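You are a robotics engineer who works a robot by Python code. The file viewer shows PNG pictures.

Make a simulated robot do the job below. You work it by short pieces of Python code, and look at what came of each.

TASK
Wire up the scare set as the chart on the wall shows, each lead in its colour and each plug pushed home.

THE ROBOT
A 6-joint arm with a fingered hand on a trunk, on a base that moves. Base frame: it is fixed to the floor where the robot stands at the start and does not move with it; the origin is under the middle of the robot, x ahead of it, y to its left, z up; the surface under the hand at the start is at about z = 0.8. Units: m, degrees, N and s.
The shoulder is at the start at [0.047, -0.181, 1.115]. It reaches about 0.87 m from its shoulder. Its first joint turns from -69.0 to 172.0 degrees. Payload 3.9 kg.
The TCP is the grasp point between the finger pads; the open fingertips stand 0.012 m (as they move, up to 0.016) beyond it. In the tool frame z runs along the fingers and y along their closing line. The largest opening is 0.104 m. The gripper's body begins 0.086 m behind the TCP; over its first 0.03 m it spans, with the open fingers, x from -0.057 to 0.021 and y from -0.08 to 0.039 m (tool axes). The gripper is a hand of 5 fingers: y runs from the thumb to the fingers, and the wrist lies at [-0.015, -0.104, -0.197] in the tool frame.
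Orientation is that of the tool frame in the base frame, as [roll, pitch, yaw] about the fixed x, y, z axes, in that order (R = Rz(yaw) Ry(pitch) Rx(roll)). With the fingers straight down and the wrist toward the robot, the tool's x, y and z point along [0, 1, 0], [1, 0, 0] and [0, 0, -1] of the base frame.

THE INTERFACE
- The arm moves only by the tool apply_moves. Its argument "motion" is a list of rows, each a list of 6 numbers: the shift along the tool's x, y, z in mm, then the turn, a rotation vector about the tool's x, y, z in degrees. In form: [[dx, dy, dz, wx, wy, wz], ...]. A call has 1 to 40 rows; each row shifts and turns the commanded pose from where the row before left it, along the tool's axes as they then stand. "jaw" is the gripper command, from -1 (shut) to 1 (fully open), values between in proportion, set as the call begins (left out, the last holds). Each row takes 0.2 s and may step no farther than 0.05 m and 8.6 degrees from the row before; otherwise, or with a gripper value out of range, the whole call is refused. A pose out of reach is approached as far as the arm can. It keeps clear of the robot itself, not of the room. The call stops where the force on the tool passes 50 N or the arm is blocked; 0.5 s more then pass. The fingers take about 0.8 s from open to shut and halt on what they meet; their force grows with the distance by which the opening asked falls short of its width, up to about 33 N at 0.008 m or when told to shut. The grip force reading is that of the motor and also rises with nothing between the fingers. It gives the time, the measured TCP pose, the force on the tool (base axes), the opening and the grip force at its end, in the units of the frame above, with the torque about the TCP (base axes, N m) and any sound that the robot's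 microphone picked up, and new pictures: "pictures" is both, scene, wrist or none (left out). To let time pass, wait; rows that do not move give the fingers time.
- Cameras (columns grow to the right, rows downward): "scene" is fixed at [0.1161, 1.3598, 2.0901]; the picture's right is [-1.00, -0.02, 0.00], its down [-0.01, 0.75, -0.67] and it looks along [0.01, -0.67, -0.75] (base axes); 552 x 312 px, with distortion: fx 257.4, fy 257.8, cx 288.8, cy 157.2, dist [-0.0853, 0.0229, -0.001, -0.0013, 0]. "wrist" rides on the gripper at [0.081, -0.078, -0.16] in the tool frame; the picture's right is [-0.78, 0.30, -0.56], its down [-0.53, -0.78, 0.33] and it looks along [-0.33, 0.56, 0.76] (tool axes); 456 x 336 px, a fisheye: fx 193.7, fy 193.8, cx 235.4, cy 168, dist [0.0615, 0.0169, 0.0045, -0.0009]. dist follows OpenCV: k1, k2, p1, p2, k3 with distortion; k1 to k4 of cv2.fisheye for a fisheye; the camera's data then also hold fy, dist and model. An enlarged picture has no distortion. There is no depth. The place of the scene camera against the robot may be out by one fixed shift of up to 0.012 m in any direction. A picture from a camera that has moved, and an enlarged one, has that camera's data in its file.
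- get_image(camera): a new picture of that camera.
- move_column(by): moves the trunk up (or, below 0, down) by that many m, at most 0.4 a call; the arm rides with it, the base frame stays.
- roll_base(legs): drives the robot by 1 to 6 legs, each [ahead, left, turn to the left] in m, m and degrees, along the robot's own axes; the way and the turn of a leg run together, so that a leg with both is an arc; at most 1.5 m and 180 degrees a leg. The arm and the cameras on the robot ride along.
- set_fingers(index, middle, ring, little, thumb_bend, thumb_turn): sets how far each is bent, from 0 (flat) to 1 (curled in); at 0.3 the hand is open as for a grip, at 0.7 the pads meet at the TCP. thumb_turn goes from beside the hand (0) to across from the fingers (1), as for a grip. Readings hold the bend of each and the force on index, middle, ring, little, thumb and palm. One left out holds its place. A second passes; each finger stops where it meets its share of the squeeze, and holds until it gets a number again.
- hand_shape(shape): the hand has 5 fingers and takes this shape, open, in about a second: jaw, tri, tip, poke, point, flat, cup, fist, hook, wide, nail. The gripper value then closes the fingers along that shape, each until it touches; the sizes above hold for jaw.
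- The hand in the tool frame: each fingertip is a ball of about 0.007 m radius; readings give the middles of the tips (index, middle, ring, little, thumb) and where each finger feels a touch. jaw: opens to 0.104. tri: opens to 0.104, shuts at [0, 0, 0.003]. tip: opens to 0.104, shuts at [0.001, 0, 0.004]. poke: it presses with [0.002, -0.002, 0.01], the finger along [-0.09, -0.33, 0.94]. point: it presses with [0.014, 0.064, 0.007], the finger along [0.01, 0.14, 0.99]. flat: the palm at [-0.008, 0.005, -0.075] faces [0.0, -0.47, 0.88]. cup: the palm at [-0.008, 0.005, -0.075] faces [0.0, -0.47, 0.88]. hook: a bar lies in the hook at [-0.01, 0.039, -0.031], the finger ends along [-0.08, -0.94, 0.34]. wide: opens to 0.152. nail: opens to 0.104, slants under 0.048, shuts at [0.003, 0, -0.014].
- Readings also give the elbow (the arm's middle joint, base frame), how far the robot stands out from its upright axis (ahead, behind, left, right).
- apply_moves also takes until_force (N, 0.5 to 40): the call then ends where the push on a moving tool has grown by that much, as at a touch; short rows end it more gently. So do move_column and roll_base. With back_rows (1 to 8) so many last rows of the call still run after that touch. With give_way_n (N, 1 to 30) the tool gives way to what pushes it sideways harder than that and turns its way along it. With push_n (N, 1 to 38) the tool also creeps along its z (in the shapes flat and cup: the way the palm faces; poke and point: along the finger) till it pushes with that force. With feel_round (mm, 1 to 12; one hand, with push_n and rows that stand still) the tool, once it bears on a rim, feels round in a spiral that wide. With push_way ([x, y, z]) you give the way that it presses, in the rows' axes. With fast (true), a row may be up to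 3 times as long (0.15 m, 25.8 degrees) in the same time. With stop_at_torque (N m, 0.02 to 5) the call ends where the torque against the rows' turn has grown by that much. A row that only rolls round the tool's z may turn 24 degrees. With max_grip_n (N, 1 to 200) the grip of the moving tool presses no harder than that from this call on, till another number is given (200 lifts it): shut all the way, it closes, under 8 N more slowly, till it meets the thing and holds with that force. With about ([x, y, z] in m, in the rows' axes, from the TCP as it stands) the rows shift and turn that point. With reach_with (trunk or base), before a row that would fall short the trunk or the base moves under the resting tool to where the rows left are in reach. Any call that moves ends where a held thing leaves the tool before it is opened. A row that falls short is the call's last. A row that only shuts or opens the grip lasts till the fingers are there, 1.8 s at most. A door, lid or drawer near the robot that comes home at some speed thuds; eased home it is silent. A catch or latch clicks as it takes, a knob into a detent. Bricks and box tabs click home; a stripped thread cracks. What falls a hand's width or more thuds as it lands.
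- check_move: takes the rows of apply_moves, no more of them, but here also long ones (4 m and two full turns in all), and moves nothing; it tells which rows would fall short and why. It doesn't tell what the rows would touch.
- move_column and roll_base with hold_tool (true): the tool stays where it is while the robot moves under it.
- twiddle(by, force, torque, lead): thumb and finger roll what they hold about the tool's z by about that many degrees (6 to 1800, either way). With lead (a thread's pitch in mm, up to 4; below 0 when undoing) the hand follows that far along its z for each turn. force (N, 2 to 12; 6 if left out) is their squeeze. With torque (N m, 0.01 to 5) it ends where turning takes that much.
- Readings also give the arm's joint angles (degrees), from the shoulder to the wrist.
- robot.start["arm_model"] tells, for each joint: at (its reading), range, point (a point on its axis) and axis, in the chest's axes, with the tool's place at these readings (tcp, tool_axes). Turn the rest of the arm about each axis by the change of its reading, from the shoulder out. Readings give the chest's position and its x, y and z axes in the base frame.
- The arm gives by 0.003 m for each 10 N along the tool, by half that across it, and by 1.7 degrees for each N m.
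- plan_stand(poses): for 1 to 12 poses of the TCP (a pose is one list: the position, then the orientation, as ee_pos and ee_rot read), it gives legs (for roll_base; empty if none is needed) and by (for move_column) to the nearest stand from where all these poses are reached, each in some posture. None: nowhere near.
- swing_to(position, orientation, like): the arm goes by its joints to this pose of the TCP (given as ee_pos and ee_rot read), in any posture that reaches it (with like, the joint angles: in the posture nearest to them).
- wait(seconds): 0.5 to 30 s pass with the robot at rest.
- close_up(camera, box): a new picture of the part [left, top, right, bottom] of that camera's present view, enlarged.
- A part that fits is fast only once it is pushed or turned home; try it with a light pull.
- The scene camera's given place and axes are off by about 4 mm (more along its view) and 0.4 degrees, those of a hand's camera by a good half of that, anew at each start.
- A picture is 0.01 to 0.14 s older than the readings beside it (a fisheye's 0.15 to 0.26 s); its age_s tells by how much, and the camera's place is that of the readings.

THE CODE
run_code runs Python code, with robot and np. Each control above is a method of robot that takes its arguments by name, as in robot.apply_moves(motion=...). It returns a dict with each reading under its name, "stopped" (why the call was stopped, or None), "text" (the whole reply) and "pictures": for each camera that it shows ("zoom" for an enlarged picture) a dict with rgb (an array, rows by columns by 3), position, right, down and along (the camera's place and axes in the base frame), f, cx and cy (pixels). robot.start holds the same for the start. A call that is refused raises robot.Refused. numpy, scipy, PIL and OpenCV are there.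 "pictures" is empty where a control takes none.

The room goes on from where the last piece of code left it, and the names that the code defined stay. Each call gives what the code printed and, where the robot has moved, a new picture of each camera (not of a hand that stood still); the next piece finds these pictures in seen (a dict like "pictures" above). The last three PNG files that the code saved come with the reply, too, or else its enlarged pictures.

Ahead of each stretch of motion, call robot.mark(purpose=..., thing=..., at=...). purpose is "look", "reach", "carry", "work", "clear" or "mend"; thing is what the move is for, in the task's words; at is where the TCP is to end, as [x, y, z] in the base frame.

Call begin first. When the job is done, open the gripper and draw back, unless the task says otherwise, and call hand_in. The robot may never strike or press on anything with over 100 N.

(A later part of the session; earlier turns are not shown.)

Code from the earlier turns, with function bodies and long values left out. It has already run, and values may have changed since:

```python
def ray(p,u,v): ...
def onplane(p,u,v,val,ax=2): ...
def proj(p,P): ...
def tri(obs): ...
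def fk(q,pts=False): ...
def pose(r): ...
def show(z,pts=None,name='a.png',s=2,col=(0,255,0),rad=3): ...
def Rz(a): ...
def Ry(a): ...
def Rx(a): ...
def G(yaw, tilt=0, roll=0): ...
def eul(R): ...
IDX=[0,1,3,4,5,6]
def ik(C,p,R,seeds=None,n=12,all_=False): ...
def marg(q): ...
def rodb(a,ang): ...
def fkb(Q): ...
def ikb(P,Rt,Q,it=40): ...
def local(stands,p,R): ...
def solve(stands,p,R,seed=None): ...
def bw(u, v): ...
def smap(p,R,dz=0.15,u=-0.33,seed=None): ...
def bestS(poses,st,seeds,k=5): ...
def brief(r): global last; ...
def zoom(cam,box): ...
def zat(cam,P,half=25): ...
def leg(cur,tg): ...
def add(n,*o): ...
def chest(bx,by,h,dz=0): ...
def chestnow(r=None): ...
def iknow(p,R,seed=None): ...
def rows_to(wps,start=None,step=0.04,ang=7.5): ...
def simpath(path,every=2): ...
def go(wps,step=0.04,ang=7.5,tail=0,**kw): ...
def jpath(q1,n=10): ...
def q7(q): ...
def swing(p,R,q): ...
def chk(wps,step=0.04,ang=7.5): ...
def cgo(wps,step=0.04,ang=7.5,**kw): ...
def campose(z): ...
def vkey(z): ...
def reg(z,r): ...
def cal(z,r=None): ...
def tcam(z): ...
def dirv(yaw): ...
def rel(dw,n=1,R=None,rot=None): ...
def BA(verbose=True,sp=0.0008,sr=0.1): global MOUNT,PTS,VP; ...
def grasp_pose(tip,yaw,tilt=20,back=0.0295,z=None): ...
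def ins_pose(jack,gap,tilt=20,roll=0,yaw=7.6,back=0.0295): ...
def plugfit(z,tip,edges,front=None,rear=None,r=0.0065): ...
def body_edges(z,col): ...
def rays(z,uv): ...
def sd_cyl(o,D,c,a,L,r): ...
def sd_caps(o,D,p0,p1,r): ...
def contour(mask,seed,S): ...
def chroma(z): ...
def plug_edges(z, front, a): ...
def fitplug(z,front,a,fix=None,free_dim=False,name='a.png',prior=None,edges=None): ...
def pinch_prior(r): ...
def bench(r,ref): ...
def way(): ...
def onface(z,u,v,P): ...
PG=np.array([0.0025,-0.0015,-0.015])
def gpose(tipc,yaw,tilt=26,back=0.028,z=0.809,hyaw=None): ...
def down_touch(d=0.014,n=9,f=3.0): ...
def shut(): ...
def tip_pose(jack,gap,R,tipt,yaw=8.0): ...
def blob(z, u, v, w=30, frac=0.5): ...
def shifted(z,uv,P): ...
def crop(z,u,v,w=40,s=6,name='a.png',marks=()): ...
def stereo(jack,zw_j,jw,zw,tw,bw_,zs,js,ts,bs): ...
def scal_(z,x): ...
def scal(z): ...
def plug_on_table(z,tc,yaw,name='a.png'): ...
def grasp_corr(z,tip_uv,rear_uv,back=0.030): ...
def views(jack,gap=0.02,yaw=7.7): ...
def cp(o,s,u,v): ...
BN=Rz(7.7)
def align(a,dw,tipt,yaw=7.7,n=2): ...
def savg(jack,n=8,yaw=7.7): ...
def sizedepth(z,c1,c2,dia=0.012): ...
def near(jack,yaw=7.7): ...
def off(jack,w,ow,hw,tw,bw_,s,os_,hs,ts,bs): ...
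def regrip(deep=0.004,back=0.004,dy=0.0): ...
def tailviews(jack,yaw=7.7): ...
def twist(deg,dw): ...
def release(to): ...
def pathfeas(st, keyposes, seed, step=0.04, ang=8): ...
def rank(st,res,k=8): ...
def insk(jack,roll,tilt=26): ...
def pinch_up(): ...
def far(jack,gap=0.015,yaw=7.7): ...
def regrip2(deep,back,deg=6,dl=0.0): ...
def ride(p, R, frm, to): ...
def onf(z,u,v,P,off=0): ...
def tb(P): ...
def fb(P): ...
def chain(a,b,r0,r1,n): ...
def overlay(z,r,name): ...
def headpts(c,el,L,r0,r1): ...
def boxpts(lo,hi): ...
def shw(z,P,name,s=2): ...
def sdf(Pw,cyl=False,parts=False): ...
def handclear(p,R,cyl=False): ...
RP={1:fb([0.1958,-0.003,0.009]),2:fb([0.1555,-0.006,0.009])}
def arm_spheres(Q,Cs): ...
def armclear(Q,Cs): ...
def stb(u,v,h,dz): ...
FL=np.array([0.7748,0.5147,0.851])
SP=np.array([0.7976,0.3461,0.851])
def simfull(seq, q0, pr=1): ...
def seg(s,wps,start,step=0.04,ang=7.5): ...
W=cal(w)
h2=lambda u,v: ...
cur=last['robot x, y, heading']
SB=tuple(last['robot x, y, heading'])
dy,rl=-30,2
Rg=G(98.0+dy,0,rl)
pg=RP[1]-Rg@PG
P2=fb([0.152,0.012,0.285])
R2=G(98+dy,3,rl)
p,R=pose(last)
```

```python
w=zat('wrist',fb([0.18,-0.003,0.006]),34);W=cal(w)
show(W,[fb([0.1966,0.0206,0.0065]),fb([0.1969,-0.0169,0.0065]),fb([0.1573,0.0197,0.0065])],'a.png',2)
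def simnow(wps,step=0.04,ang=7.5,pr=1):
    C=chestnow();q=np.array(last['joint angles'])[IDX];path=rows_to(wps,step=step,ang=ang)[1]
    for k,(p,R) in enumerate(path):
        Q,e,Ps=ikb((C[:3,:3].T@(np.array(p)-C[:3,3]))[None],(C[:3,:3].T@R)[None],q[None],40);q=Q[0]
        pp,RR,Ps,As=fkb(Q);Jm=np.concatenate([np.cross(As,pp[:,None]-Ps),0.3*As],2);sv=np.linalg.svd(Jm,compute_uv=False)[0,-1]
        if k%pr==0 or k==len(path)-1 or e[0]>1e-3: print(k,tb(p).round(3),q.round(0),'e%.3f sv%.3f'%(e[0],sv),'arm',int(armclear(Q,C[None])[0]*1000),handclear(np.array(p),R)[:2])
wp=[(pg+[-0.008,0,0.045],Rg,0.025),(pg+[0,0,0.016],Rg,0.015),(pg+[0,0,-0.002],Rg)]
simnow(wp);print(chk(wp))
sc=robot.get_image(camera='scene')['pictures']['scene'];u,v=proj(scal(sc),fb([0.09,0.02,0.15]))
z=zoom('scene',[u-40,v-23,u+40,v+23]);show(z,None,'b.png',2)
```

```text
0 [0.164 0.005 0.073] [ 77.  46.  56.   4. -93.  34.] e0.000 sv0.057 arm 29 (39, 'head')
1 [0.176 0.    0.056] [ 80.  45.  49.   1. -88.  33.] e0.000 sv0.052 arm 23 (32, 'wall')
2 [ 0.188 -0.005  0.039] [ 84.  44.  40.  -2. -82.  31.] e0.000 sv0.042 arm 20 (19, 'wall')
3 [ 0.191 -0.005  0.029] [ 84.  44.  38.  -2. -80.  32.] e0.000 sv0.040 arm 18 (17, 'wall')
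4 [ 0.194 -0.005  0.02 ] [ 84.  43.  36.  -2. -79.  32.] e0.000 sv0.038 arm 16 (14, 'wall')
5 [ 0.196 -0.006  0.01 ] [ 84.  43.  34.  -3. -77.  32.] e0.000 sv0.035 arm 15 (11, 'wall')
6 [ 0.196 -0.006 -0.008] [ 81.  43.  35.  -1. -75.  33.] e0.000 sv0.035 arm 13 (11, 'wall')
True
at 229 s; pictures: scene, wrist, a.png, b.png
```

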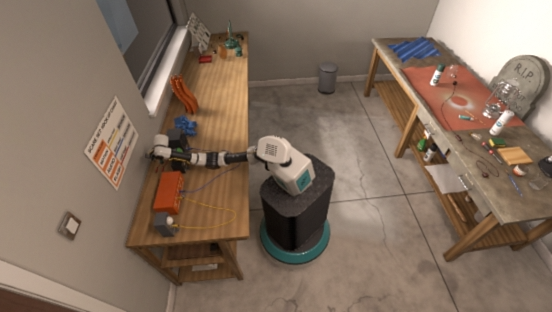

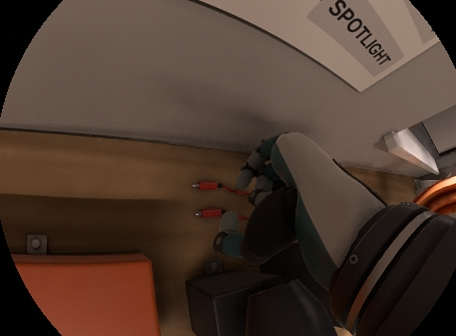

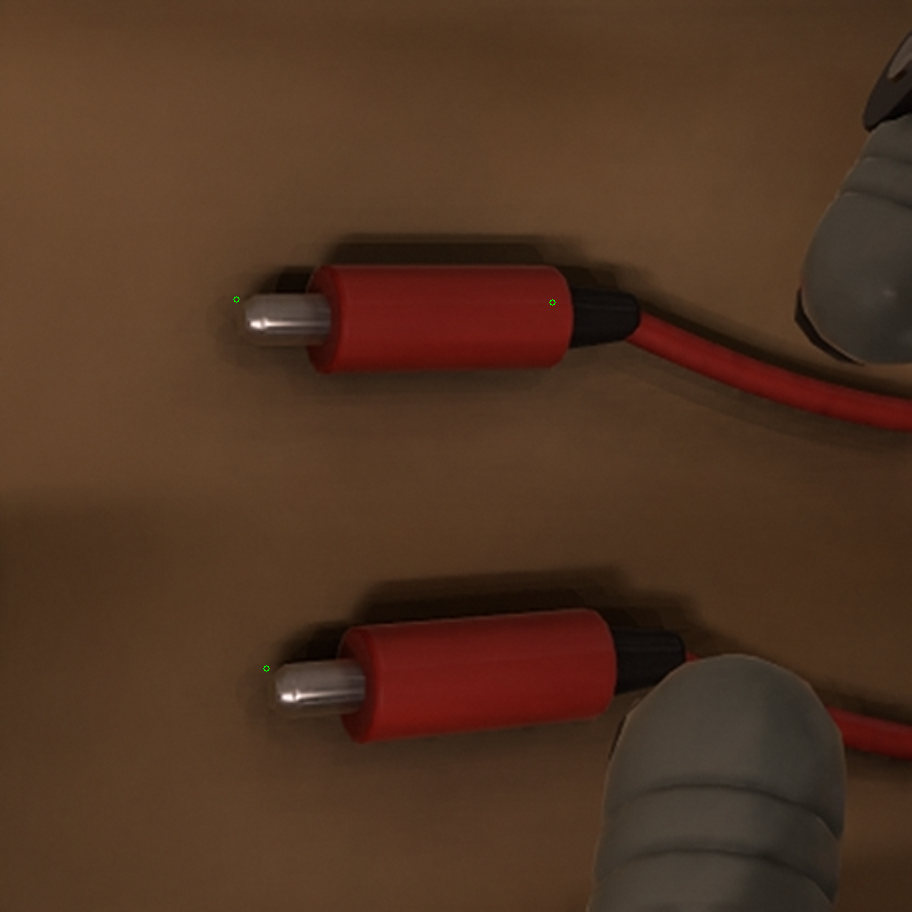

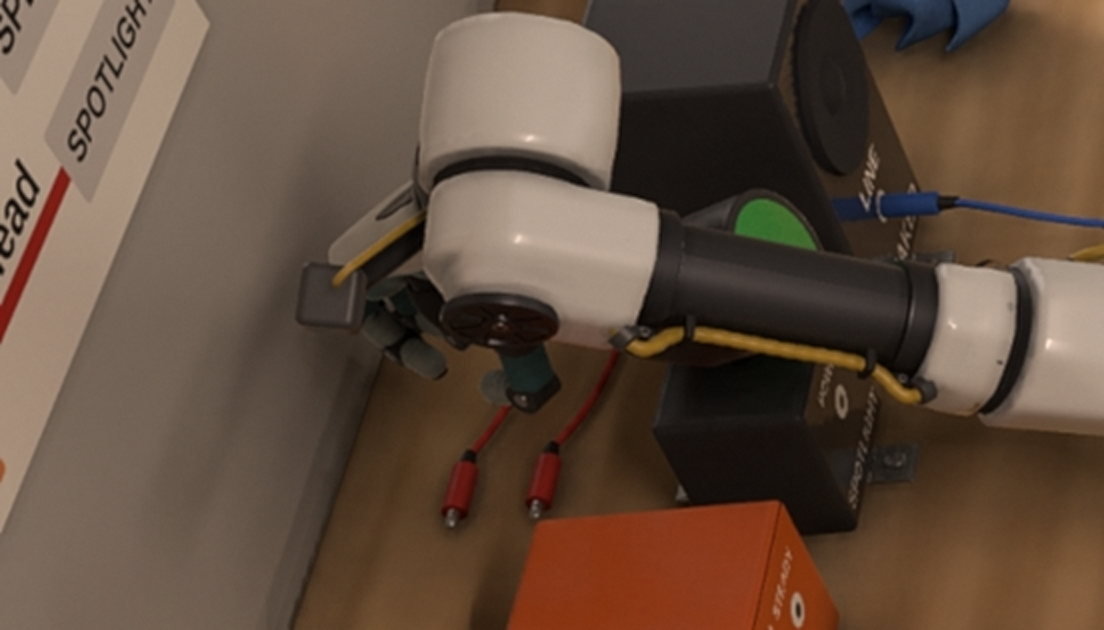

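```python
t=onplane(W,*h2(247,320),0.8065);f=onplane(W,*h2(326,320),0.8065);b=onplane(W,*h2(558,316),0.8065)
print(tb(t),tb(f),tb(b));c=0.5*(f+b);c[2]=0.809;RP[1]=c;pg=c-Rg@PG
robot.mark(purpose='reach',thing='red lead plug behind the spotlight',at=pg.tolist())
r=cgo([(pg+[-0.008,0,0.048],Rg,0.02),(pg+[0,0,0.016],Rg,0.012)],tail=1)
p,R=pose(last)
w=zat('wrist',p+R@PG+[0,0,-0.012],40);W=cal(w);show(W,[t,b,c-[0,0,0.0025]],'a.png',2)
sc=robot.get_image(camera='scene')['pictures']['scene'];u,v=proj(scal(sc),fb([0.09,0.02,0.12]))
z=zoom('scene',[u-40,v-23,u+40,v+23]);show(z,None,'b.png',2);print(r['fingertips'])
```

```text
[0.1943 0.0195 0.0065] [0.1944 0.0106 0.0065] [ 0.1952 -0.0175  0.0065]
stop None | t 231.3 pos [0.9931, 0.369, 0.8073] rot [-177.7, 0.2, 68.2] F [-0.7, 0.0, 0.4] T [0.01, -0.01, -0.04] open 0.0264 grip 0.0
   q [82.0, 43.0, 0.0, 37.6, -1.8, -78.9, 32.6] base [0.0789, 0.4452, 46.9] ff [0.2, 0.0, 0.1, 0.1, 0.0, 0.0] trunk [-0.125, 0.333]
    ["joints allow a turn about the tool's z of: [10.0, -40.0]"]
   err mm [ 2.   2.9 -2.7] deg [-0.07  0.35  0.2 ]
[[0.0036, 0.0198, -0.0144], [-0.0091, -0.0031, -0.0467], [-0.0251, -0.0073, -0.0557], [-0.0364, -0.0081, -0.0627], [0.0025, -0.0212, -0.0148]]
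at 231 s; pictures: scene, wrist, a.png, b.png
```

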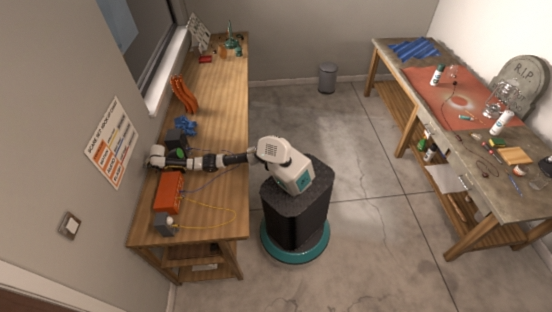

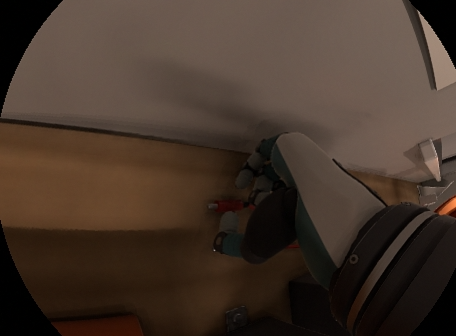

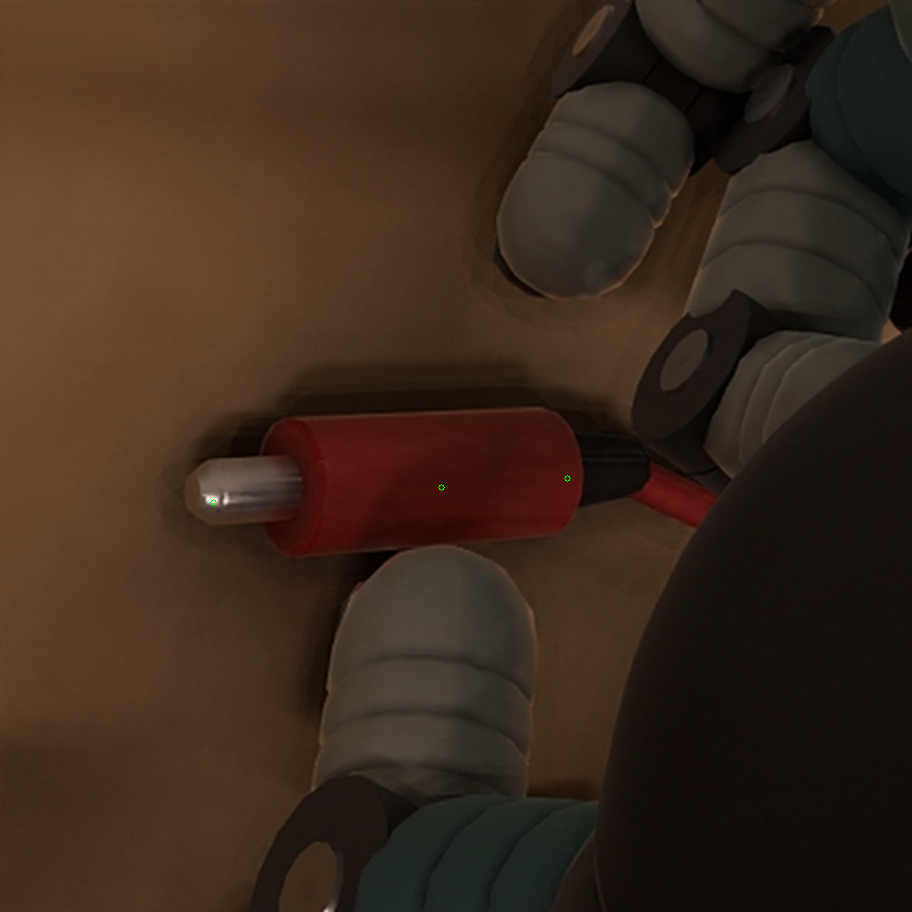

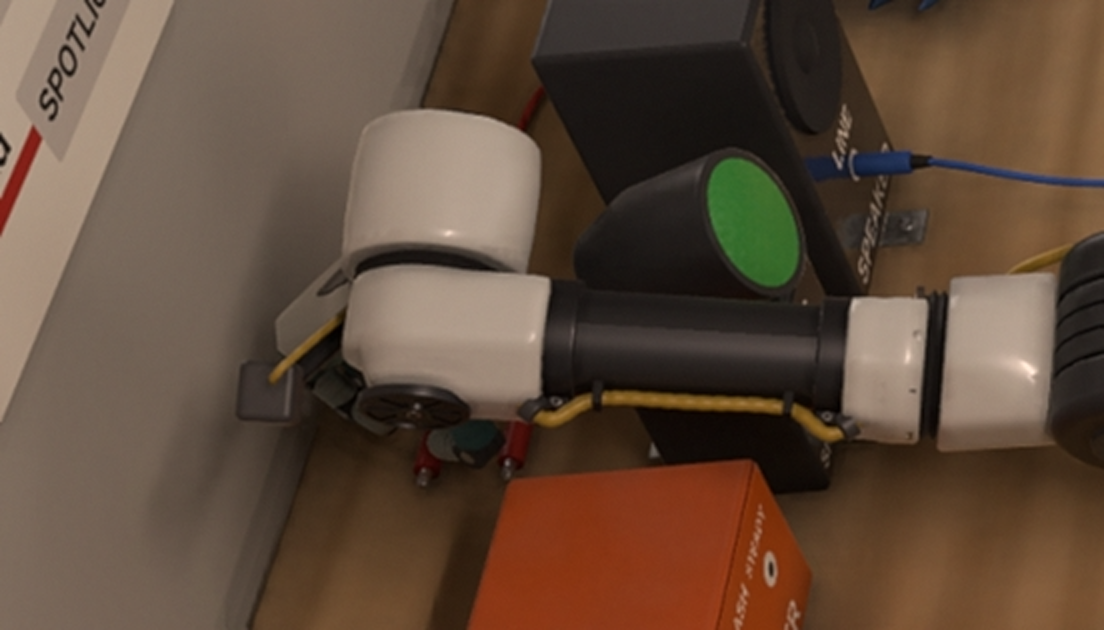

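```python
t=onplane(W,*h2(190,494),0.8065);f=onplane(W,*h2(298,487),0.8065);b=onplane(W,*h2(566,470),0.8065)
print(tb(t),tb(f),tb(b));c=0.5*(f+b)
ft=np.array(last['fingertips']);mid=p+R@(0.5*(ft[0]+ft[4]));d=c-mid;d[2]=0;print('corr',BN.T@d*1000,'tips z',(p+R@ft[0])[2],(p+R@ft[4])[2])
r=brief(robot.apply_moves(motion=rel(d+[0,0,-0.004],2)+rel([0,0,-0.014],9),until_force=3))
p,R=pose(last);print('tips',tb(p+R@np.array(r['fingertips'][0])),tb(p+R@np.array(r['fingertips'][4])),r['touch'])
w=zat('wrist',p+R@PG,40);W=cal(w);show(W,[t,b,c],'a.png',2)
```

```text
[0.195  0.0216 0.0065] [0.1953 0.0113 0.0065] [ 0.196  -0.0176  0.0065]
corr [-2.6071 -2.391   0.    ] tips z 0.8208811406343892 0.8229300491434918
stop stopped in row 8: the force on the tool changed by as much as was asked; the commanded pose now lies on the row's line, as far along as the tool got | t 233.3 pos [0.9898, 0.3642, 0.7972] rot [-177.6, 0.3, 68.2] F [0.0, 1.3, 1.8] T [0.01, 0.05, -0.02] open 0.0265 grip 0.1
   q [78.9, 43.8, 0.0, 40.3, 0.3, -79.5, 33.3] base [0.0789, 0.4452, 46.9] ff [0.0, 0.1, 0.0, 0.0, 1.3, 0.0] trunk [-0.124, 0.333]
    ['touch: [-, -, -, -, [-0.002, -0.04, -0.0117]]', "joints allow a turn about the tool's z of: [20.0, -50.0]"]
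tips [ 0.2124 -0.0147  0.0107] [0.1763 0.0046 0.0129] [None, None, None, None, [-0.002, -0.04, -0.0117]]
at 233 s; pictures: scene, wrist, a.png
```

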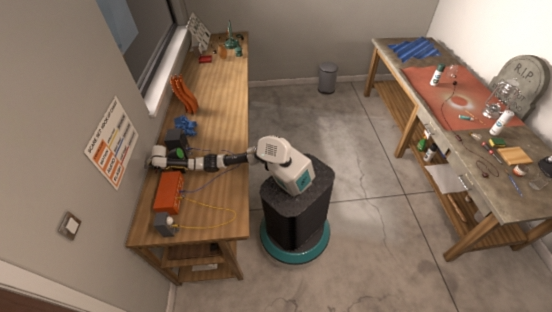

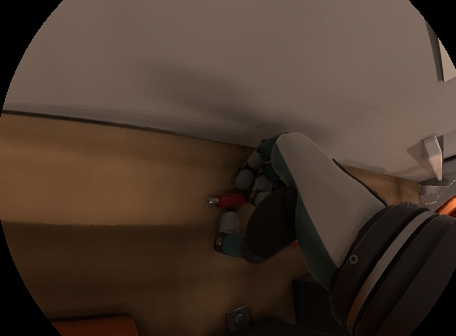

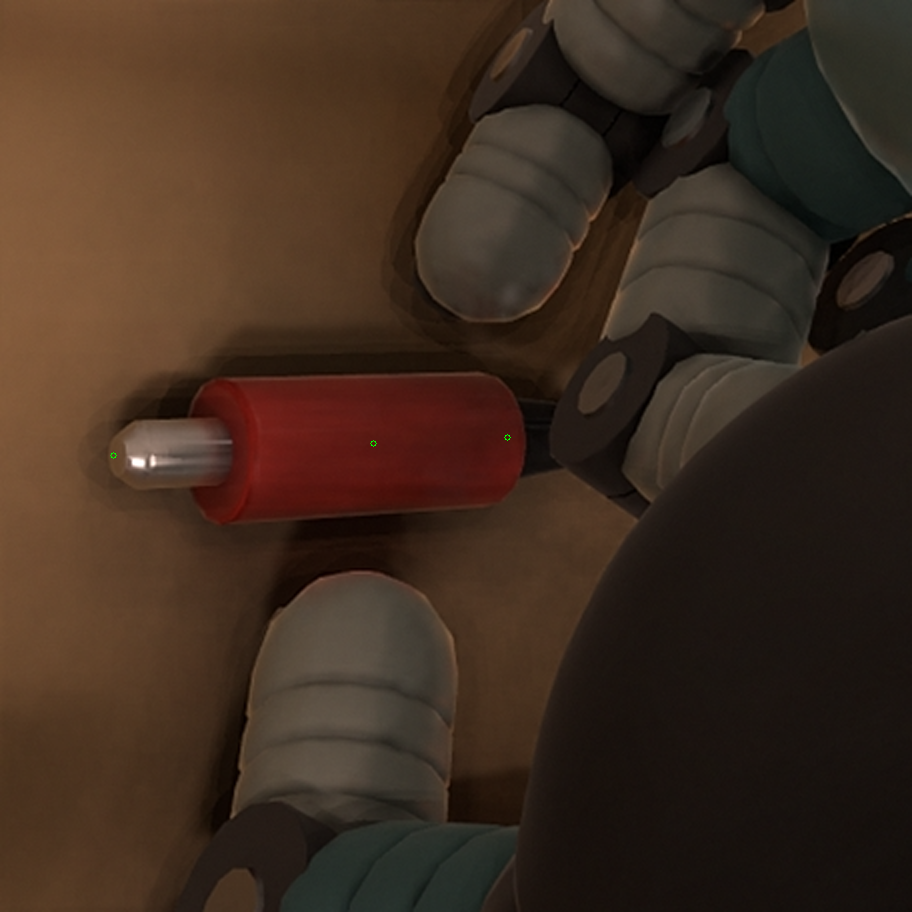

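```python
r=brief(robot.apply_moves(motion=rel(BN@[0.0017,0.0015,0.001],1)+[[0]*6],jaw=-0.655))
r=down_touch(0.008,6,2.5)
p,R=pose(last);print('tips',tb(p+R@np.array(r['fingertips'][0])),tb(p+R@np.array(r['fingertips'][4])),r['touch'])
w=zat('wrist',p+R@PG,40);W=cal(w);show(W,[t,b,c],'a.png',2)
```

```text
stop None | t 234.3 pos [0.991, 0.3659, 0.8004] rot [-177.8, 0.2, 68.0] F [-0.1, -0.5, 3.3] T [0.09, 0.0, 0.0] open 0.0162 grip 0.1
   q [79.8, 43.5, 0.0, 39.2, -0.4, -79.0, 33.1] base [0.0789, 0.4451, 46.9] ff [0.0, 0.1, 0.0, 0.0, 3.1, 0.0] trunk [-0.124, 0.333]
    ['touch: [-, -, -, -, [0.0085, -0.0057, -0.0108]]', "joints allow a turn about the tool's z of: [20.0, -40.0]"]
stop stopped in row 6: the force on the tool changed by as much as was asked; the commanded pose now lies on the row's line, as far along as the tool got | t 236.3 pos [0.991, 0.366, 0.7932] rot [-177.8, 0.2, 68.0] F [-0.2, -0.3, 0.8] T [-0.02, -0.02, -0.01] open 0.0185 grip 0.1
   q [79.1, 43.5, 0.0, 39.2, -0.1, -78.5, 33.5] base [0.0789, 0.4452, 46.9] ff [1.0, 0.0, 0.0, 0.0, 0.4, 0.0] trunk [-0.124, 0.333]
    ['touch: [[0.0064, 0.0194, -0.0074], -, -, -, [-0.007, -0.039, -0.0153]]', "joints allow a turn about the tool's z of: [10.0, -40.0]"]
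[[0.0029, 0.0159, -0.0148], [-0.0092, -0.0029, -0.0461], [-0.0249, -0.0068, -0.0548], [-0.0349, -0.0084, -0.0619], [0.0025, -0.0169, -0.0154]]
tips [ 0.2101 -0.0118  0.0074] [0.1814 0.0041 0.0092] [[0.0064, 0.0194, -0.0074], None, None, None, [-0.007, -0.039, -0.0153]]
at 236 s; pictures: scene, wrist, a.png
```

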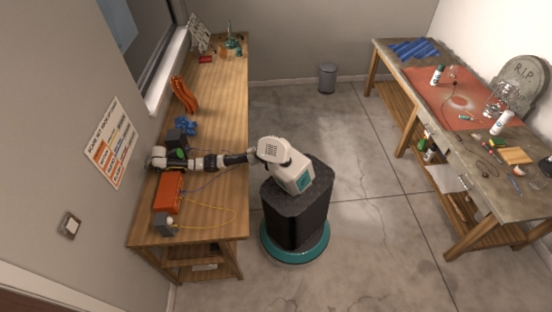

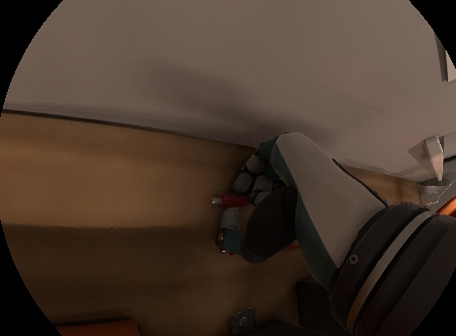

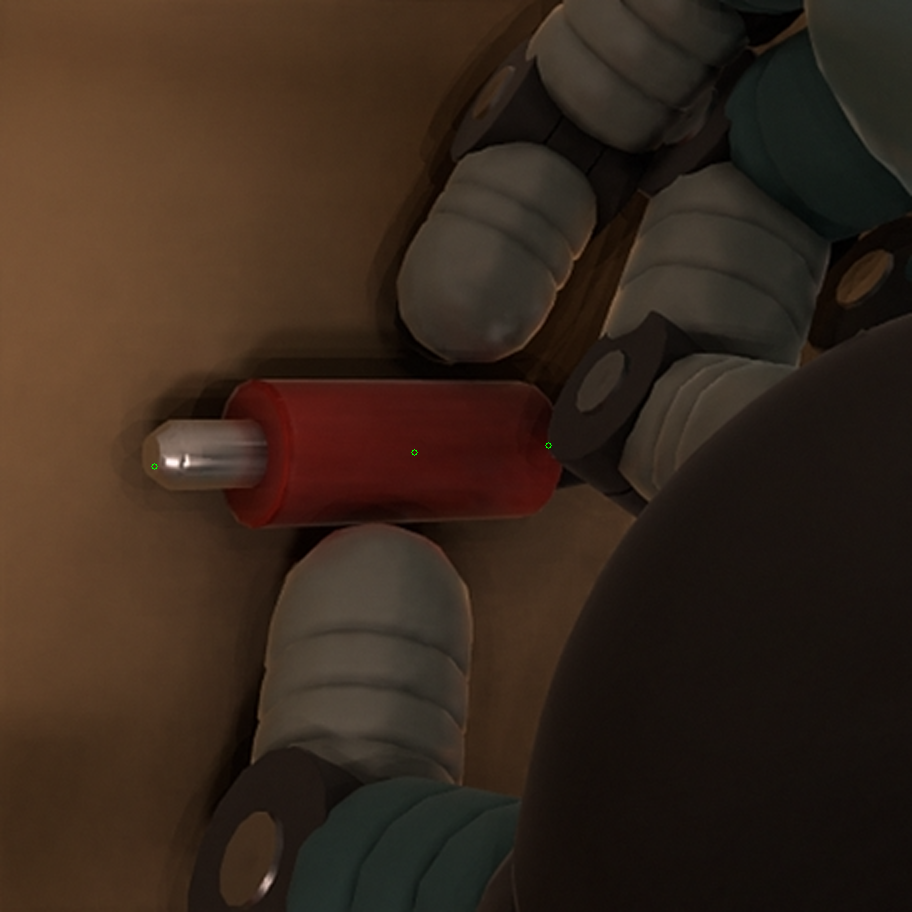

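```python
r=shut()
p,R=pose(last);print('tips',tb(p+R@np.array(r['fingertips'][0])),tb(p+R@np.array(r['fingertips'][4])),r['touch'])
w=zat('wrist',p+R@PG,40);W=cal(w);show(W,[t,b,c],'a.png',2)
```

```text
stop None | t 238.1 pos [0.9913, 0.3659, 0.7931] rot [-177.9, 0.2, 68.0] F [0.8, -1.7, 4.6] T [0.03, -0.04, -0.03] open 0.0094 grip 5.1
   q [79.0, 43.5, 0.0, 39.0, -0.1, -78.1, 33.6] base [0.0789, 0.4452, 46.9] ff [6.3, 0.0, 0.1, 0.0, 3.3, 0.0] trunk [-0.124, 0.333]
    ['mean force: [0.73, -0.89, 3.73]', 'touch: [[0.0035, 0.0097, -0.0096], -, -, -, [0.0058, -0.0065, -0.0135]]', "joints allow a turn about the tool's z of: [10.0, -40.0]"]
[[0.0041, 0.0112, -0.0149], [-0.0082, -0.0031, -0.0567], [-0.025, -0.006, -0.063], [-0.0373, -0.0062, -0.0684], [0.0032, -0.0132, -0.0158]]
tips [ 0.2069 -0.0085  0.0076] [0.1853 0.0027 0.0094] [[0.0035, 0.0097, -0.0096], None, None, None, [0.0058, -0.0065, -0.0135]]
at 238 s; pictures: scene, wrist, a.png
```

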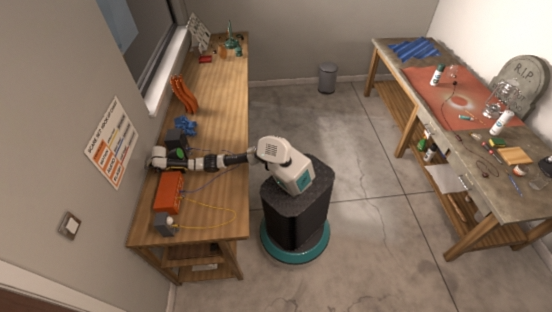

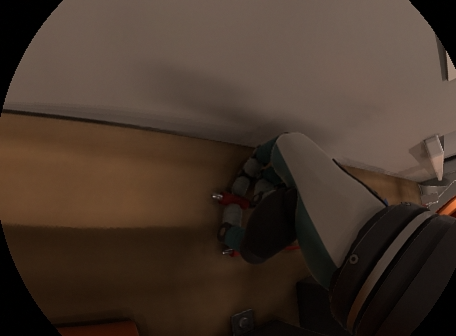

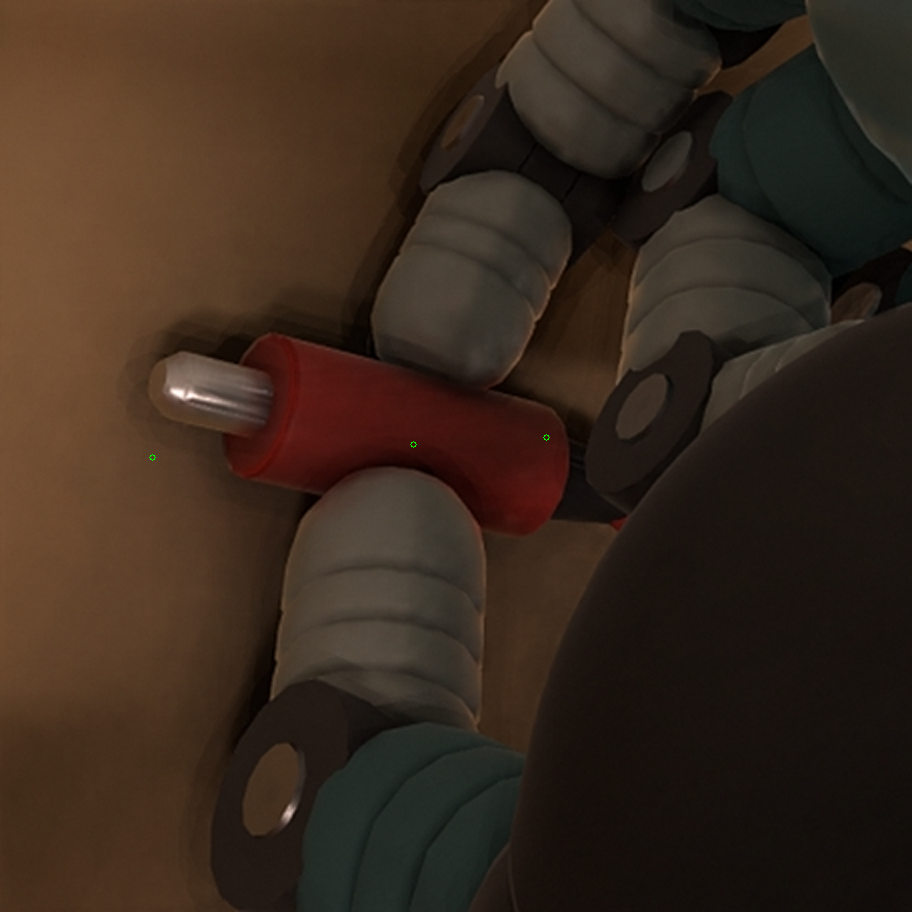

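```python
dn=(pose(last)[1].T@np.array([0,0,-1.])).tolist()
r=brief(robot.apply_moves(motion=[[0]*6]*2,jaw=-1,max_grip_n=20,push_n=5,push_way=dn));print(r['fingertips'])
assert r['opening']>0.003
p,R=pose(last)
P2d=fb([0.150,0.018,0.095])
robot.mark(purpose='carry',thing='red lead',at=P2d.tolist())
wp=[(p+[-0.002,0,0.018],R,0.007),(p+[-0.012,0.002,0.05],R,0.018),(P2d,G(68,4,2),0.025)]
simnow(wp,pr=2)
r=cgo(wp);print(r['fingertips'])
p,R=pose(last);w=zat('wrist',p+R@PG,45);show(cal(w),None,'a.png',2)
```

```text
stop None | t 238.9 pos [0.9913, 0.3662, 0.7927] rot [-177.9, 0.2, 68.0] F [0.9, -0.3, 3.8] T [0.02, -0.04, 0.0] open 0.0074 grip 19.9
   q [78.9, 43.5, 0.0, 39.2, 0.0, -78.1, 33.6] base [0.0789, 0.4452, 46.9] ff [20.8, 0.0, 0.0, 0.1, 16.3, 0.0] trunk [-0.124, 0.333]
    ['mean force: [0.51, -1.13, 3.59]', 'touch: [[0.0051, 0.0073, -0.0117], -, -, -, [0.0049, -0.0065, -0.0144]]', "joints allow a turn about the tool's z of: [10.0, -40.0]"]
[[0.0063, 0.0085, -0.0146], [-0.0081, -0.0023, -0.0574], [-0.0247, -0.004, -0.0656], [-0.0369, -0.0063, -0.0698], [0.003, -0.0107, -0.0165]]
0 [ 0.194 -0.006 -0.001] [ 81.  43.  36.  -1. -77.  33.] e0.000 sv0.037 arm 12 (14, 'wall')
2 [ 0.193 -0.006  0.011] [ 82.  44.  37.  -1. -78.  32.] e0.000 sv0.039 arm 14 (15, 'wall')
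4 [ 0.183 -0.002  0.043] [ 82.  44.  43.  -1. -85.  32.] e0.000 sv0.046 arm 21 (25, 'wall')
6 [0.161 0.011 0.078] [ 77.  46.  58.   5. -94.  35.] e0.000 sv0.059 arm 34 (38, 'head')
7 [0.15  0.018 0.095] [ 76.  47.  63.   7. -98.  37.] e0.000 sv0.061 arm 43 (31, 'head')
stop None | t 242.1 pos [0.9413, 0.3828, 0.8935] rot [-177.9, -3.6, 68.0] F [0.1, -0.5, 0.1] T [0.03, 0.02, -0.01] open 0.0064 grip 20.0
   q [75.2, 47.5, 0.0, 65.3, 7.3, -99.9, 36.9] base [0.0789, 0.4452, 46.9] ff [15.8, 0.0, 0.1, 0.0, 16.1, 0.0] trunk [-0.124, 0.333]
    ['touch: [[0.0031, 0.0054, -0.0129], -, -, -, [0.0047, -0.0055, -0.0139]]', "joints allow a turn about the tool's z of: [40.0, -70.0]"]
   err mm [-2.5 -1.2 -1.5] deg [-0.33  0.24  0.15]
[[0.0043, 0.0087, -0.0142], [-0.0087, -0.0015, -0.0591], [-0.0247, -0.004, -0.0656], [-0.0369, -0.0063, -0.0698], [0.0054, -0.0113, -0.0159]]
at 242 s; pictures: scene, wrist, a.png
```

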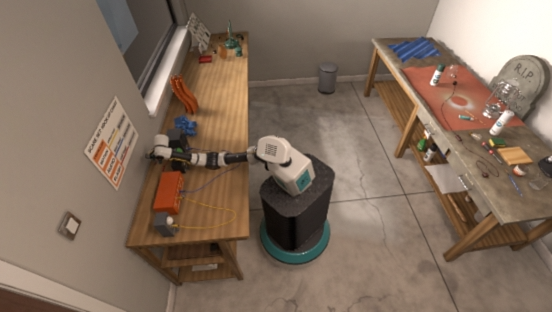

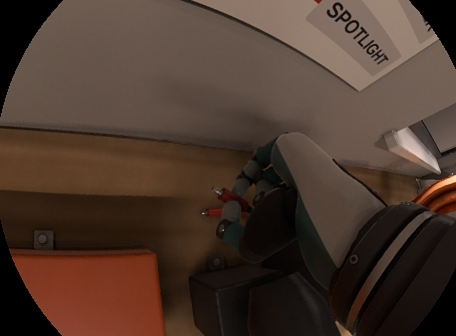

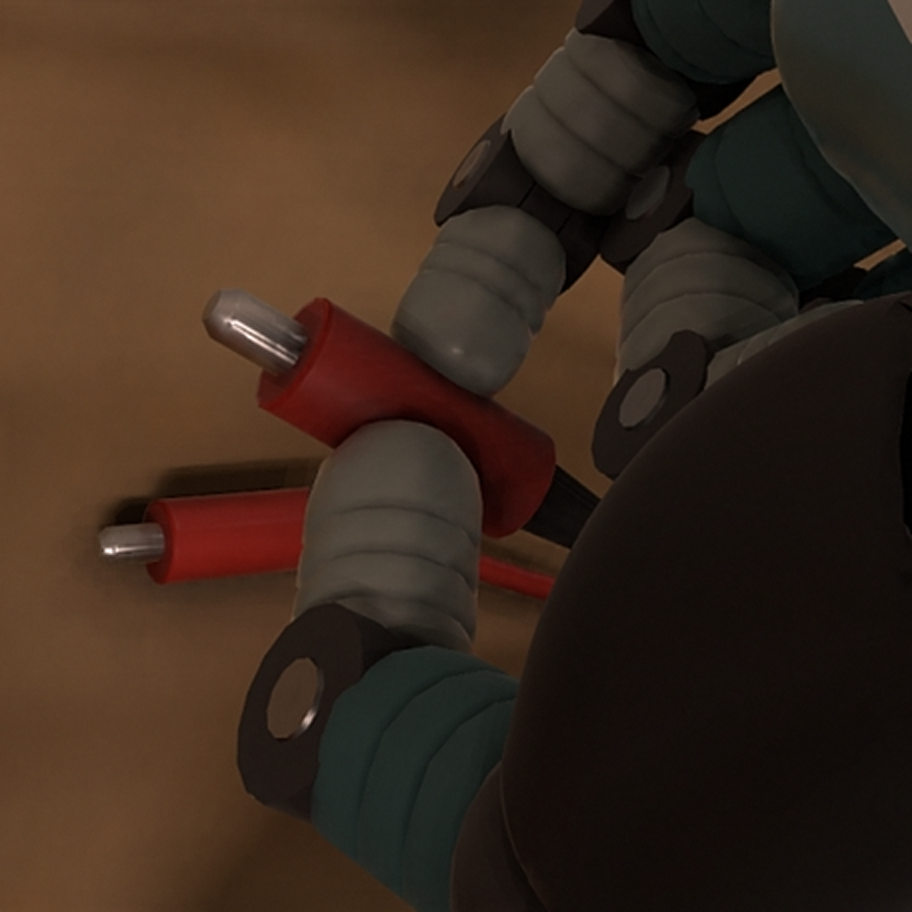

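```python
st=np.array([(*bw(u,v),h,0.12) for u in(-0.305,-0.33,-0.36,-0.39,-0.42) for v in np.arange(0.36,0.66,0.03) for h in range(20,52,4)])
seed=[50,30,80,0,-90,100]
def pickk(u,v,yaw=7.7):
    R=G(yaw,26,0);p=fb([u,v,0.009])-R@PG;return [(p+[0,0,0.08],R),(p,R)]
res=[pathfeas(st,k,seed) for k in(insk(FL,35),insk(SP,35),insk(SP,50),pickk(-0.13,0.09),pickk(-0.15,0.0),pickk(-0.15,0.0,-15),pickk(-0.15,0.0,30))]
mm=np.min([r[0] for r in res],0);sv=np.min([r[1] for r in res],0);sc=np.minimum(mm/20,sv/0.05);sc[mm<0]=-1
for i in np.argsort(-sc)[:12]: print(st[i].round(3),[int(r[0][i]) for r in res],[float(r[1][i].round(3)) for r in res])
```

```text
[ 0.04   0.522 20.     0.12 ] [21, 31, 30, 17, 23, 12, 33] [0.056, 0.047, 0.032, 0.118, 0.128, 0.111, 0.128]
[ 0.044  0.492 20.     0.12 ] [18, 30, 32, 13, 23, 12, 30] [0.05, 0.054, 0.045, 0.115, 0.127, 0.109, 0.127]
[ 0.057  0.585 20.     0.12 ] [26, 32, 34, 23, 22, 11, 34] [0.088, 0.061, 0.042, 0.129, 0.126, 0.121, 0.108]
[ 0.061  0.555 20.     0.12 ] [24, 30, 32, 20, 22, 11, 32] [0.087, 0.069, 0.056, 0.128, 0.132, 0.122, 0.115]
[ 0.065  0.525 20.     0.12 ] [20, 29, 31, 16, 22, 10, 31] [0.085, 0.076, 0.066, 0.126, 0.132, 0.122, 0.122]
[ 0.069  0.496 20.     0.12 ] [16, 27, 30, 12, 22, 10, 29] [0.081, 0.081, 0.074, 0.123, 0.132, 0.121, 0.126]
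[ 0.037  0.552 24.     0.12 ] [27, 32, 34, 22, 21, 10, 32] [0.074, 0.053, 0.036, 0.125, 0.127, 0.116, 0.11]
[ 0.048  0.463 20.     0.12 ] [14, 30, 31, 10, 20, 12, 25] [0.039, 0.058, 0.054, 0.11, 0.126, 0.106, 0.126]
[ 0.04   0.522 24.     0.12 ] [26, 31, 34, 22, 20, 9, 31] [0.072, 0.061, 0.05, 0.123, 0.13, 0.116, 0.118]
[ 0.044  0.492 24.     0.12 ] [22, 29, 32, 18, 20, 9, 30] [0.067, 0.067, 0.059, 0.121, 0.131, 0.115, 0.125]
[ 0.053  0.615 24.     0.12 ] [25, 33, 35, 20, 21, 9, 36] [0.095, 0.059, 0.038, 0.131, 0.103, 0.119, 0.077]
[ 0.015  0.488 28.     0.12 ] [28, 32, 30, 21, 19, 9, 30] [0.041, 0.042, 0.03, 0.115, 0.126, 0.106, 0.122]
at 242 s; pictures: none, as the robot has not moved
```

```python
SC=(0.058,0.525,23.)
p,R=pose(last);pu=p+[0,0,0.22]
H1=fb([0.11,0.075,0.47]);RH1=G(50,35,0);H2=fb([0.06,0.085,0.66]);RH2=G(35,65,0);H3=fb([-0.12,0.08,0.66]);RH3=G(25,70,0)
seq=[((*SB,0.12),pu,R)]+seg((*SB,0.12),[(H1,RH1),(H2,RH2),(H3,RH3)],(pu,R))
q=simfull(seq,np.array(last['joint angles'])[IDX],2)
print('base move holding at H2')
seq=[((*(np.array(SB)+(np.array(SC)-SB)*t),0.12),H2,RH2) for t in(0,0.25,0.5,0.75,1)]+seg((*SC,0.12),[(H3,RH3)],(H2,RH2))
q=simfull(seq,[80,50,60,0,-60,60],1)
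```

```text
0 [0.079, 0.445, 46.9, 0.12] [0.147 0.017 0.313] [ 80.  37.  30.  -9. -80.  35.] e0.000 sv0.032 arm 169 (62, 'wall')
2 [0.079, 0.445, 46.9, 0.12] [0.132 0.04  0.376] [ 72.  39.  54.  -2. -91.  47.] e0.000 sv0.064 arm 211 (86, 'wall')
4 [0.079, 0.445, 46.9, 0.12] [0.117 0.063 0.439] [ 71.  39.  67.  -1. -97.  61.] e0.000 sv0.079 arm 252 (112, 'wall')
6 [0.079, 0.445, 46.9, 0.12] [0.1   0.077 0.508] [ 73.  37.  75.  -4. -99.  71.] e0.000 sv0.088 arm 277 (141, 'wall')
8 [0.079, 0.445, 46.9, 0.12] [0.08  0.081 0.584] [ 78.  35.  80. -10. -99.  78.] e0.000 sv0.096 arm 292 (168, 'wall')
10 [0.079, 0.445, 46.9, 0.12] [0.06  0.085 0.66 ] [ 85.  30.  80. -19. -97.  83.] e0.000 sv0.107 arm 320 (194, 'wall')
12 [0.079, 0.445, 46.9, 0.12] [-0.012  0.083  0.66 ] [  81.   28.   96.  -26. -108.   82.] e0.000 sv0.107 arm 312 (268, 'wall')
14 [0.079, 0.445, 46.9, 0.12] [-0.084  0.081  0.66 ] [  81.   23.  108.  -37. -115.   75.] e0.004 sv0.105 arm 325 (342, 'wall')
15 [0.079, 0.445, 46.9, 0.12] [-0.12  0.08  0.66] [  82.   19.  112.  -45. -115.   70.] e0.019 sv0.108 arm 340 (379, 'wall')
base move holding at H2
0 [0.079, 0.445, 46.9, 0.12] [0.06  0.085 0.66 ] [ 85.  30.  80. -19. -97.  83.] e0.000 sv0.107 arm 320 (194, 'wall')
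1 [0.074, 0.465, 40.925, 0.12] [0.06  0.085 0.66 ] [ 86.  24.  76. -19. -93.  83.] e0.000 sv0.112 arm 337 (194, 'wall')
2 [0.068, 0.485, 34.95, 0.12] [0.06  0.085 0.66 ] [ 88.  19.  72. -19. -90.  83.] e0.000 sv0.113 arm 355 (194, 'wall')
3 [0.063, 0.505, 28.975, 0.12] [0.06  0.085 0.66 ] [ 90.  15.  66. -18. -86.  83.] e0.000 sv0.108 arm 362 (194, 'wall')
4 [0.058, 0.525, 23.0, 0.12] [0.06  0.085 0.66 ] [ 92.  10.  59. -17. -81.  83.] e0.000 sv0.100 arm 362 (194, 'wall')
5 [0.058, 0.525, 23.0, 0.12] [0.024 0.084 0.66 ] [ 87.   9.  71. -19. -88.  83.] e0.000 sv0.120 arm 384 (231, 'wall')
6 [0.058, 0.525, 23.0, 0.12] [-0.012  0.083  0.66 ] [ 85.   9.  81. -21. -94.  83.] e0.000 sv0.133 arm 376 (268, 'wall')
7 [0.058, 0.525, 23.0, 0.12] [-0.048  0.082  0.66 ] [  83.    7.   90.  -25. -100.   81.] e0.000 sv0.138 arm 365 (305, 'wall')
8 [0.058, 0.525, 23.0, 0.12] [-0.084  0.081  0.66 ] [  81.    6.   97.  -29. -104.   80.] e0.000 sv0.135 arm 357 (342, 'wall')
9 [0.058, 0.525, 23.0, 0.12] [-0.12  0.08  0.66] [  81.    4.  103.  -33. -109.   77.] e0.000 sv0.129 arm 355 (379, 'wall')
at 242 s; pictures: none, as the robot has not moved
```

```python
H1=fb([0.13,0.055,0.47]);RH1=G(52,35,0);H2=fb([0.115,0.07,0.66]);RH2=G(35,70,0)
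robot.mark(purpose='carry',thing='red lead',at=H2.tolist())
r=brief(robot.move_column(by=0.218))
assert r['opening']>0.003 and r['stopped'] is None
wp=[(H1,RH1),(H2,RH2)]
simnow(wp,0.028,7,2)
r=cgo(wp,step=0.028,ang=7,tail=2)
sc=robot.get_image(camera='scene')['pictures']['scene'];u,v=proj(scal(sc),fb([0.12,0.05,0.4]))
z=zoom('scene',[u-85,v-48,u+85,v+48]);show(z,None,'b.png',2)
p,R=pose(last);w=zat('wrist',p+R@PG,45);show(cal(w),None,'a.png',2)
```

```text
stop None | t 245.3 pos [0.9456, 0.3839, 1.1087] rot [-178.1, -3.7, 68.0] F [0.5, -0.5, -0.1] T [0.0, 0.01, -0.03] open 0.0063 grip 19.7
   q [75.9, 37.6, 0.0, 38.0, -7.0, -83.7, 34.9] base [0.0789, 0.4452, 46.9] ff [15.6, 0.1, 0.0, 0.0, 15.6, 0.0] trunk [-0.342, 0.115]
    ['touch: [[0.0025, 0.005, -0.0121], -, -, -, [0.0047, -0.0062, -0.0144]]']
0 [0.148 0.024 0.336] [ 74.  38.  44.  -4. -86.  39.] e0.000 sv0.052 arm 180 (65, 'wall')
2 [0.141 0.036 0.389] [ 73.  40.  56.  -0. -92.  49.] e0.000 sv0.066 arm 209 (80, 'wall')
4 [0.134 0.049 0.443] [ 73.  40.  65.   1. -94.  59.] e0.000 sv0.074 arm 237 (95, 'wall')
6 [0.128 0.057 0.497] [ 75.  40.  70.   0. -95.  68.] e0.000 sv0.081 arm 264 (110, 'wall')
8 [0.124 0.061 0.551] [ 77.  39.  74.  -3. -93.  75.] e0.000 sv0.087 arm 278 (121, 'wall')
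10 [0.119 0.066 0.606] [ 81.  36.  74.  -9. -90.  81.] e0.000 sv0.094 arm 290 (130, 'wall')
12 [0.115 0.07  0.66 ] [ 85.  33.  73. -16. -85.  88.] e0.000 sv0.101 arm 308 (140, 'wall')
stop None | t 248.9 pos [0.9003, 0.428, 1.4626] rot [-179.8, -70.2, 34.9] F [0.5, 0.5, -0.2] T [-0.06, -0.03, 0.0] open 0.0056 grip 20.1
   q [85.7, 32.8, 0.0, 73.7, -16.1, -85.9, 87.4] base [0.0789, 0.4452, 46.9] ff [16.9, 0.0, 0.1, 0.0, 16.7, 0.0] trunk [-0.342, 0.115]
    ['mean force: [-0.42, -0.09, 0.0]', 'touch: [[0.0033, 0.0055, -0.0121], -, -, -, [0.0046, -0.0067, -0.0128]]', "joints allow a turn about the tool's z of: [60.0, -160.0]"]
   err mm [-1.9 -2.9  2.6] deg [ 0.17 -0.12  0.09]
at 250 s; pictures: scene, wrist, b.png, a.png
```

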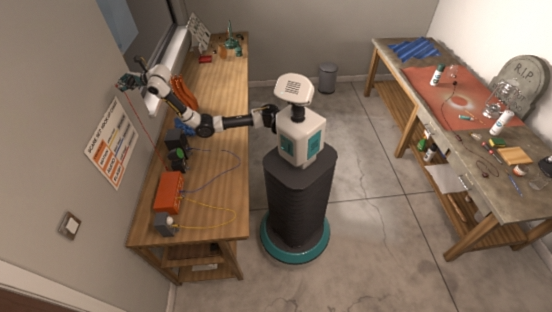

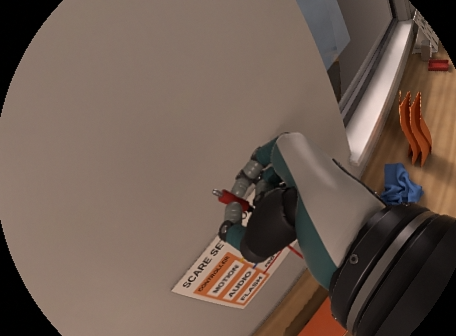

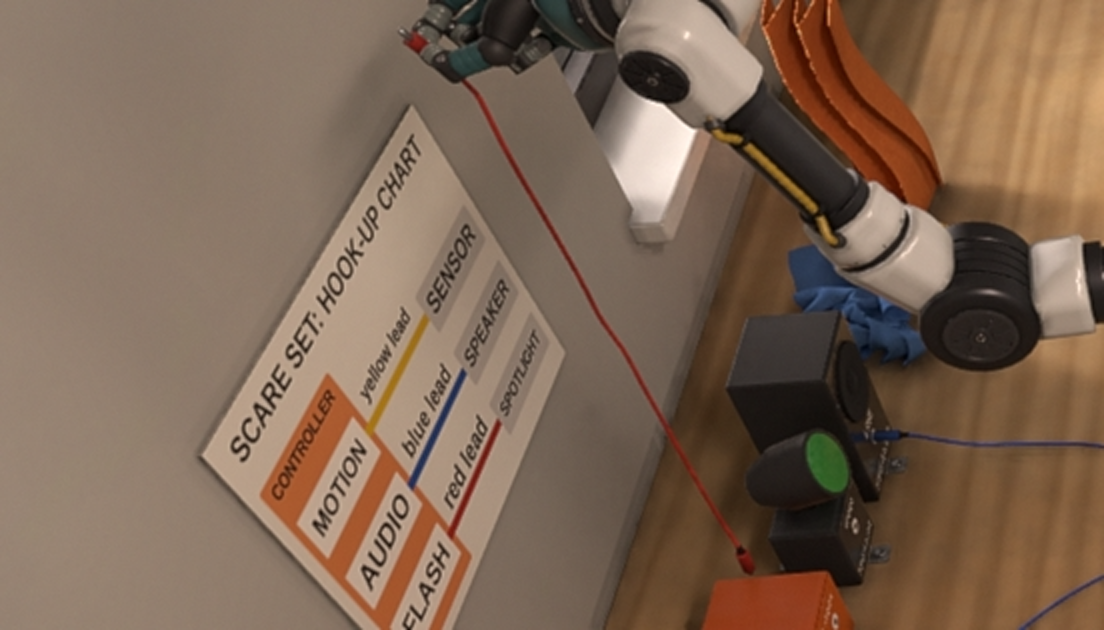

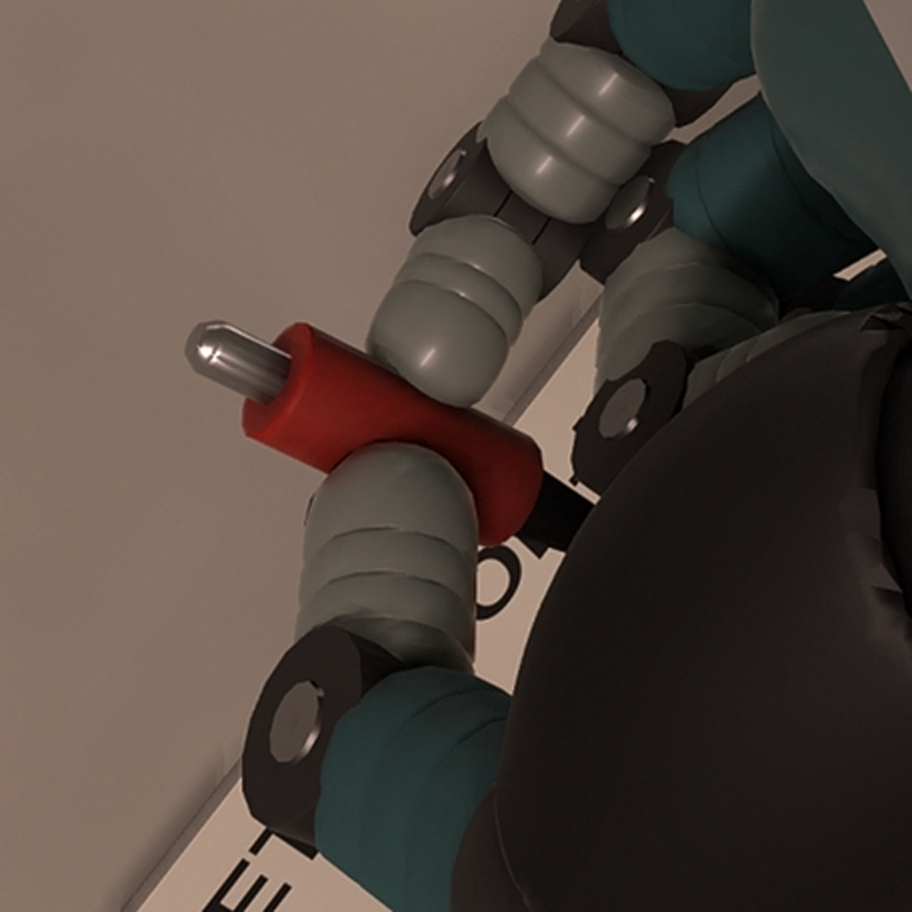

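```python
Z=scal(z)
for hh in(0.0,0.02,0.04,0.06,0.08,0.1): print(hh,tb(onplane(Z,*h2(752,572),0.8+hh)).round(3))
print(tb(p+R@PG),tb(p+R@(PG+[-0.03,0,0])))
u,v=proj(scal(sc),fb([0.1,0.06,0.05]));z2=zoom('scene',[u-28,v-16,u+28,v+16]);show(z2,None,'a.png',2)
print(last['fingertips'])
```

```text
0.0 [0.121 0.008 0.   ]
0.02 [0.11  0.025 0.02 ]
0.04 [0.1   0.042 0.04 ]
0.06 [0.09 0.06 0.06]
0.08 [0.08  0.077 0.08 ]
0.1 [0.07  0.094 0.1  ]
[0.1003 0.0626 0.67  ] [0.0912 0.058  0.6418]
[[0.0043, 0.0087, -0.0142], [-0.0087, -0.0015, -0.0591], [-0.0247, -0.004, -0.0656], [-0.0369, -0.0063, -0.0698], [0.0028, -0.0107, -0.0156]]
at 251 s; pictures: a.png
```

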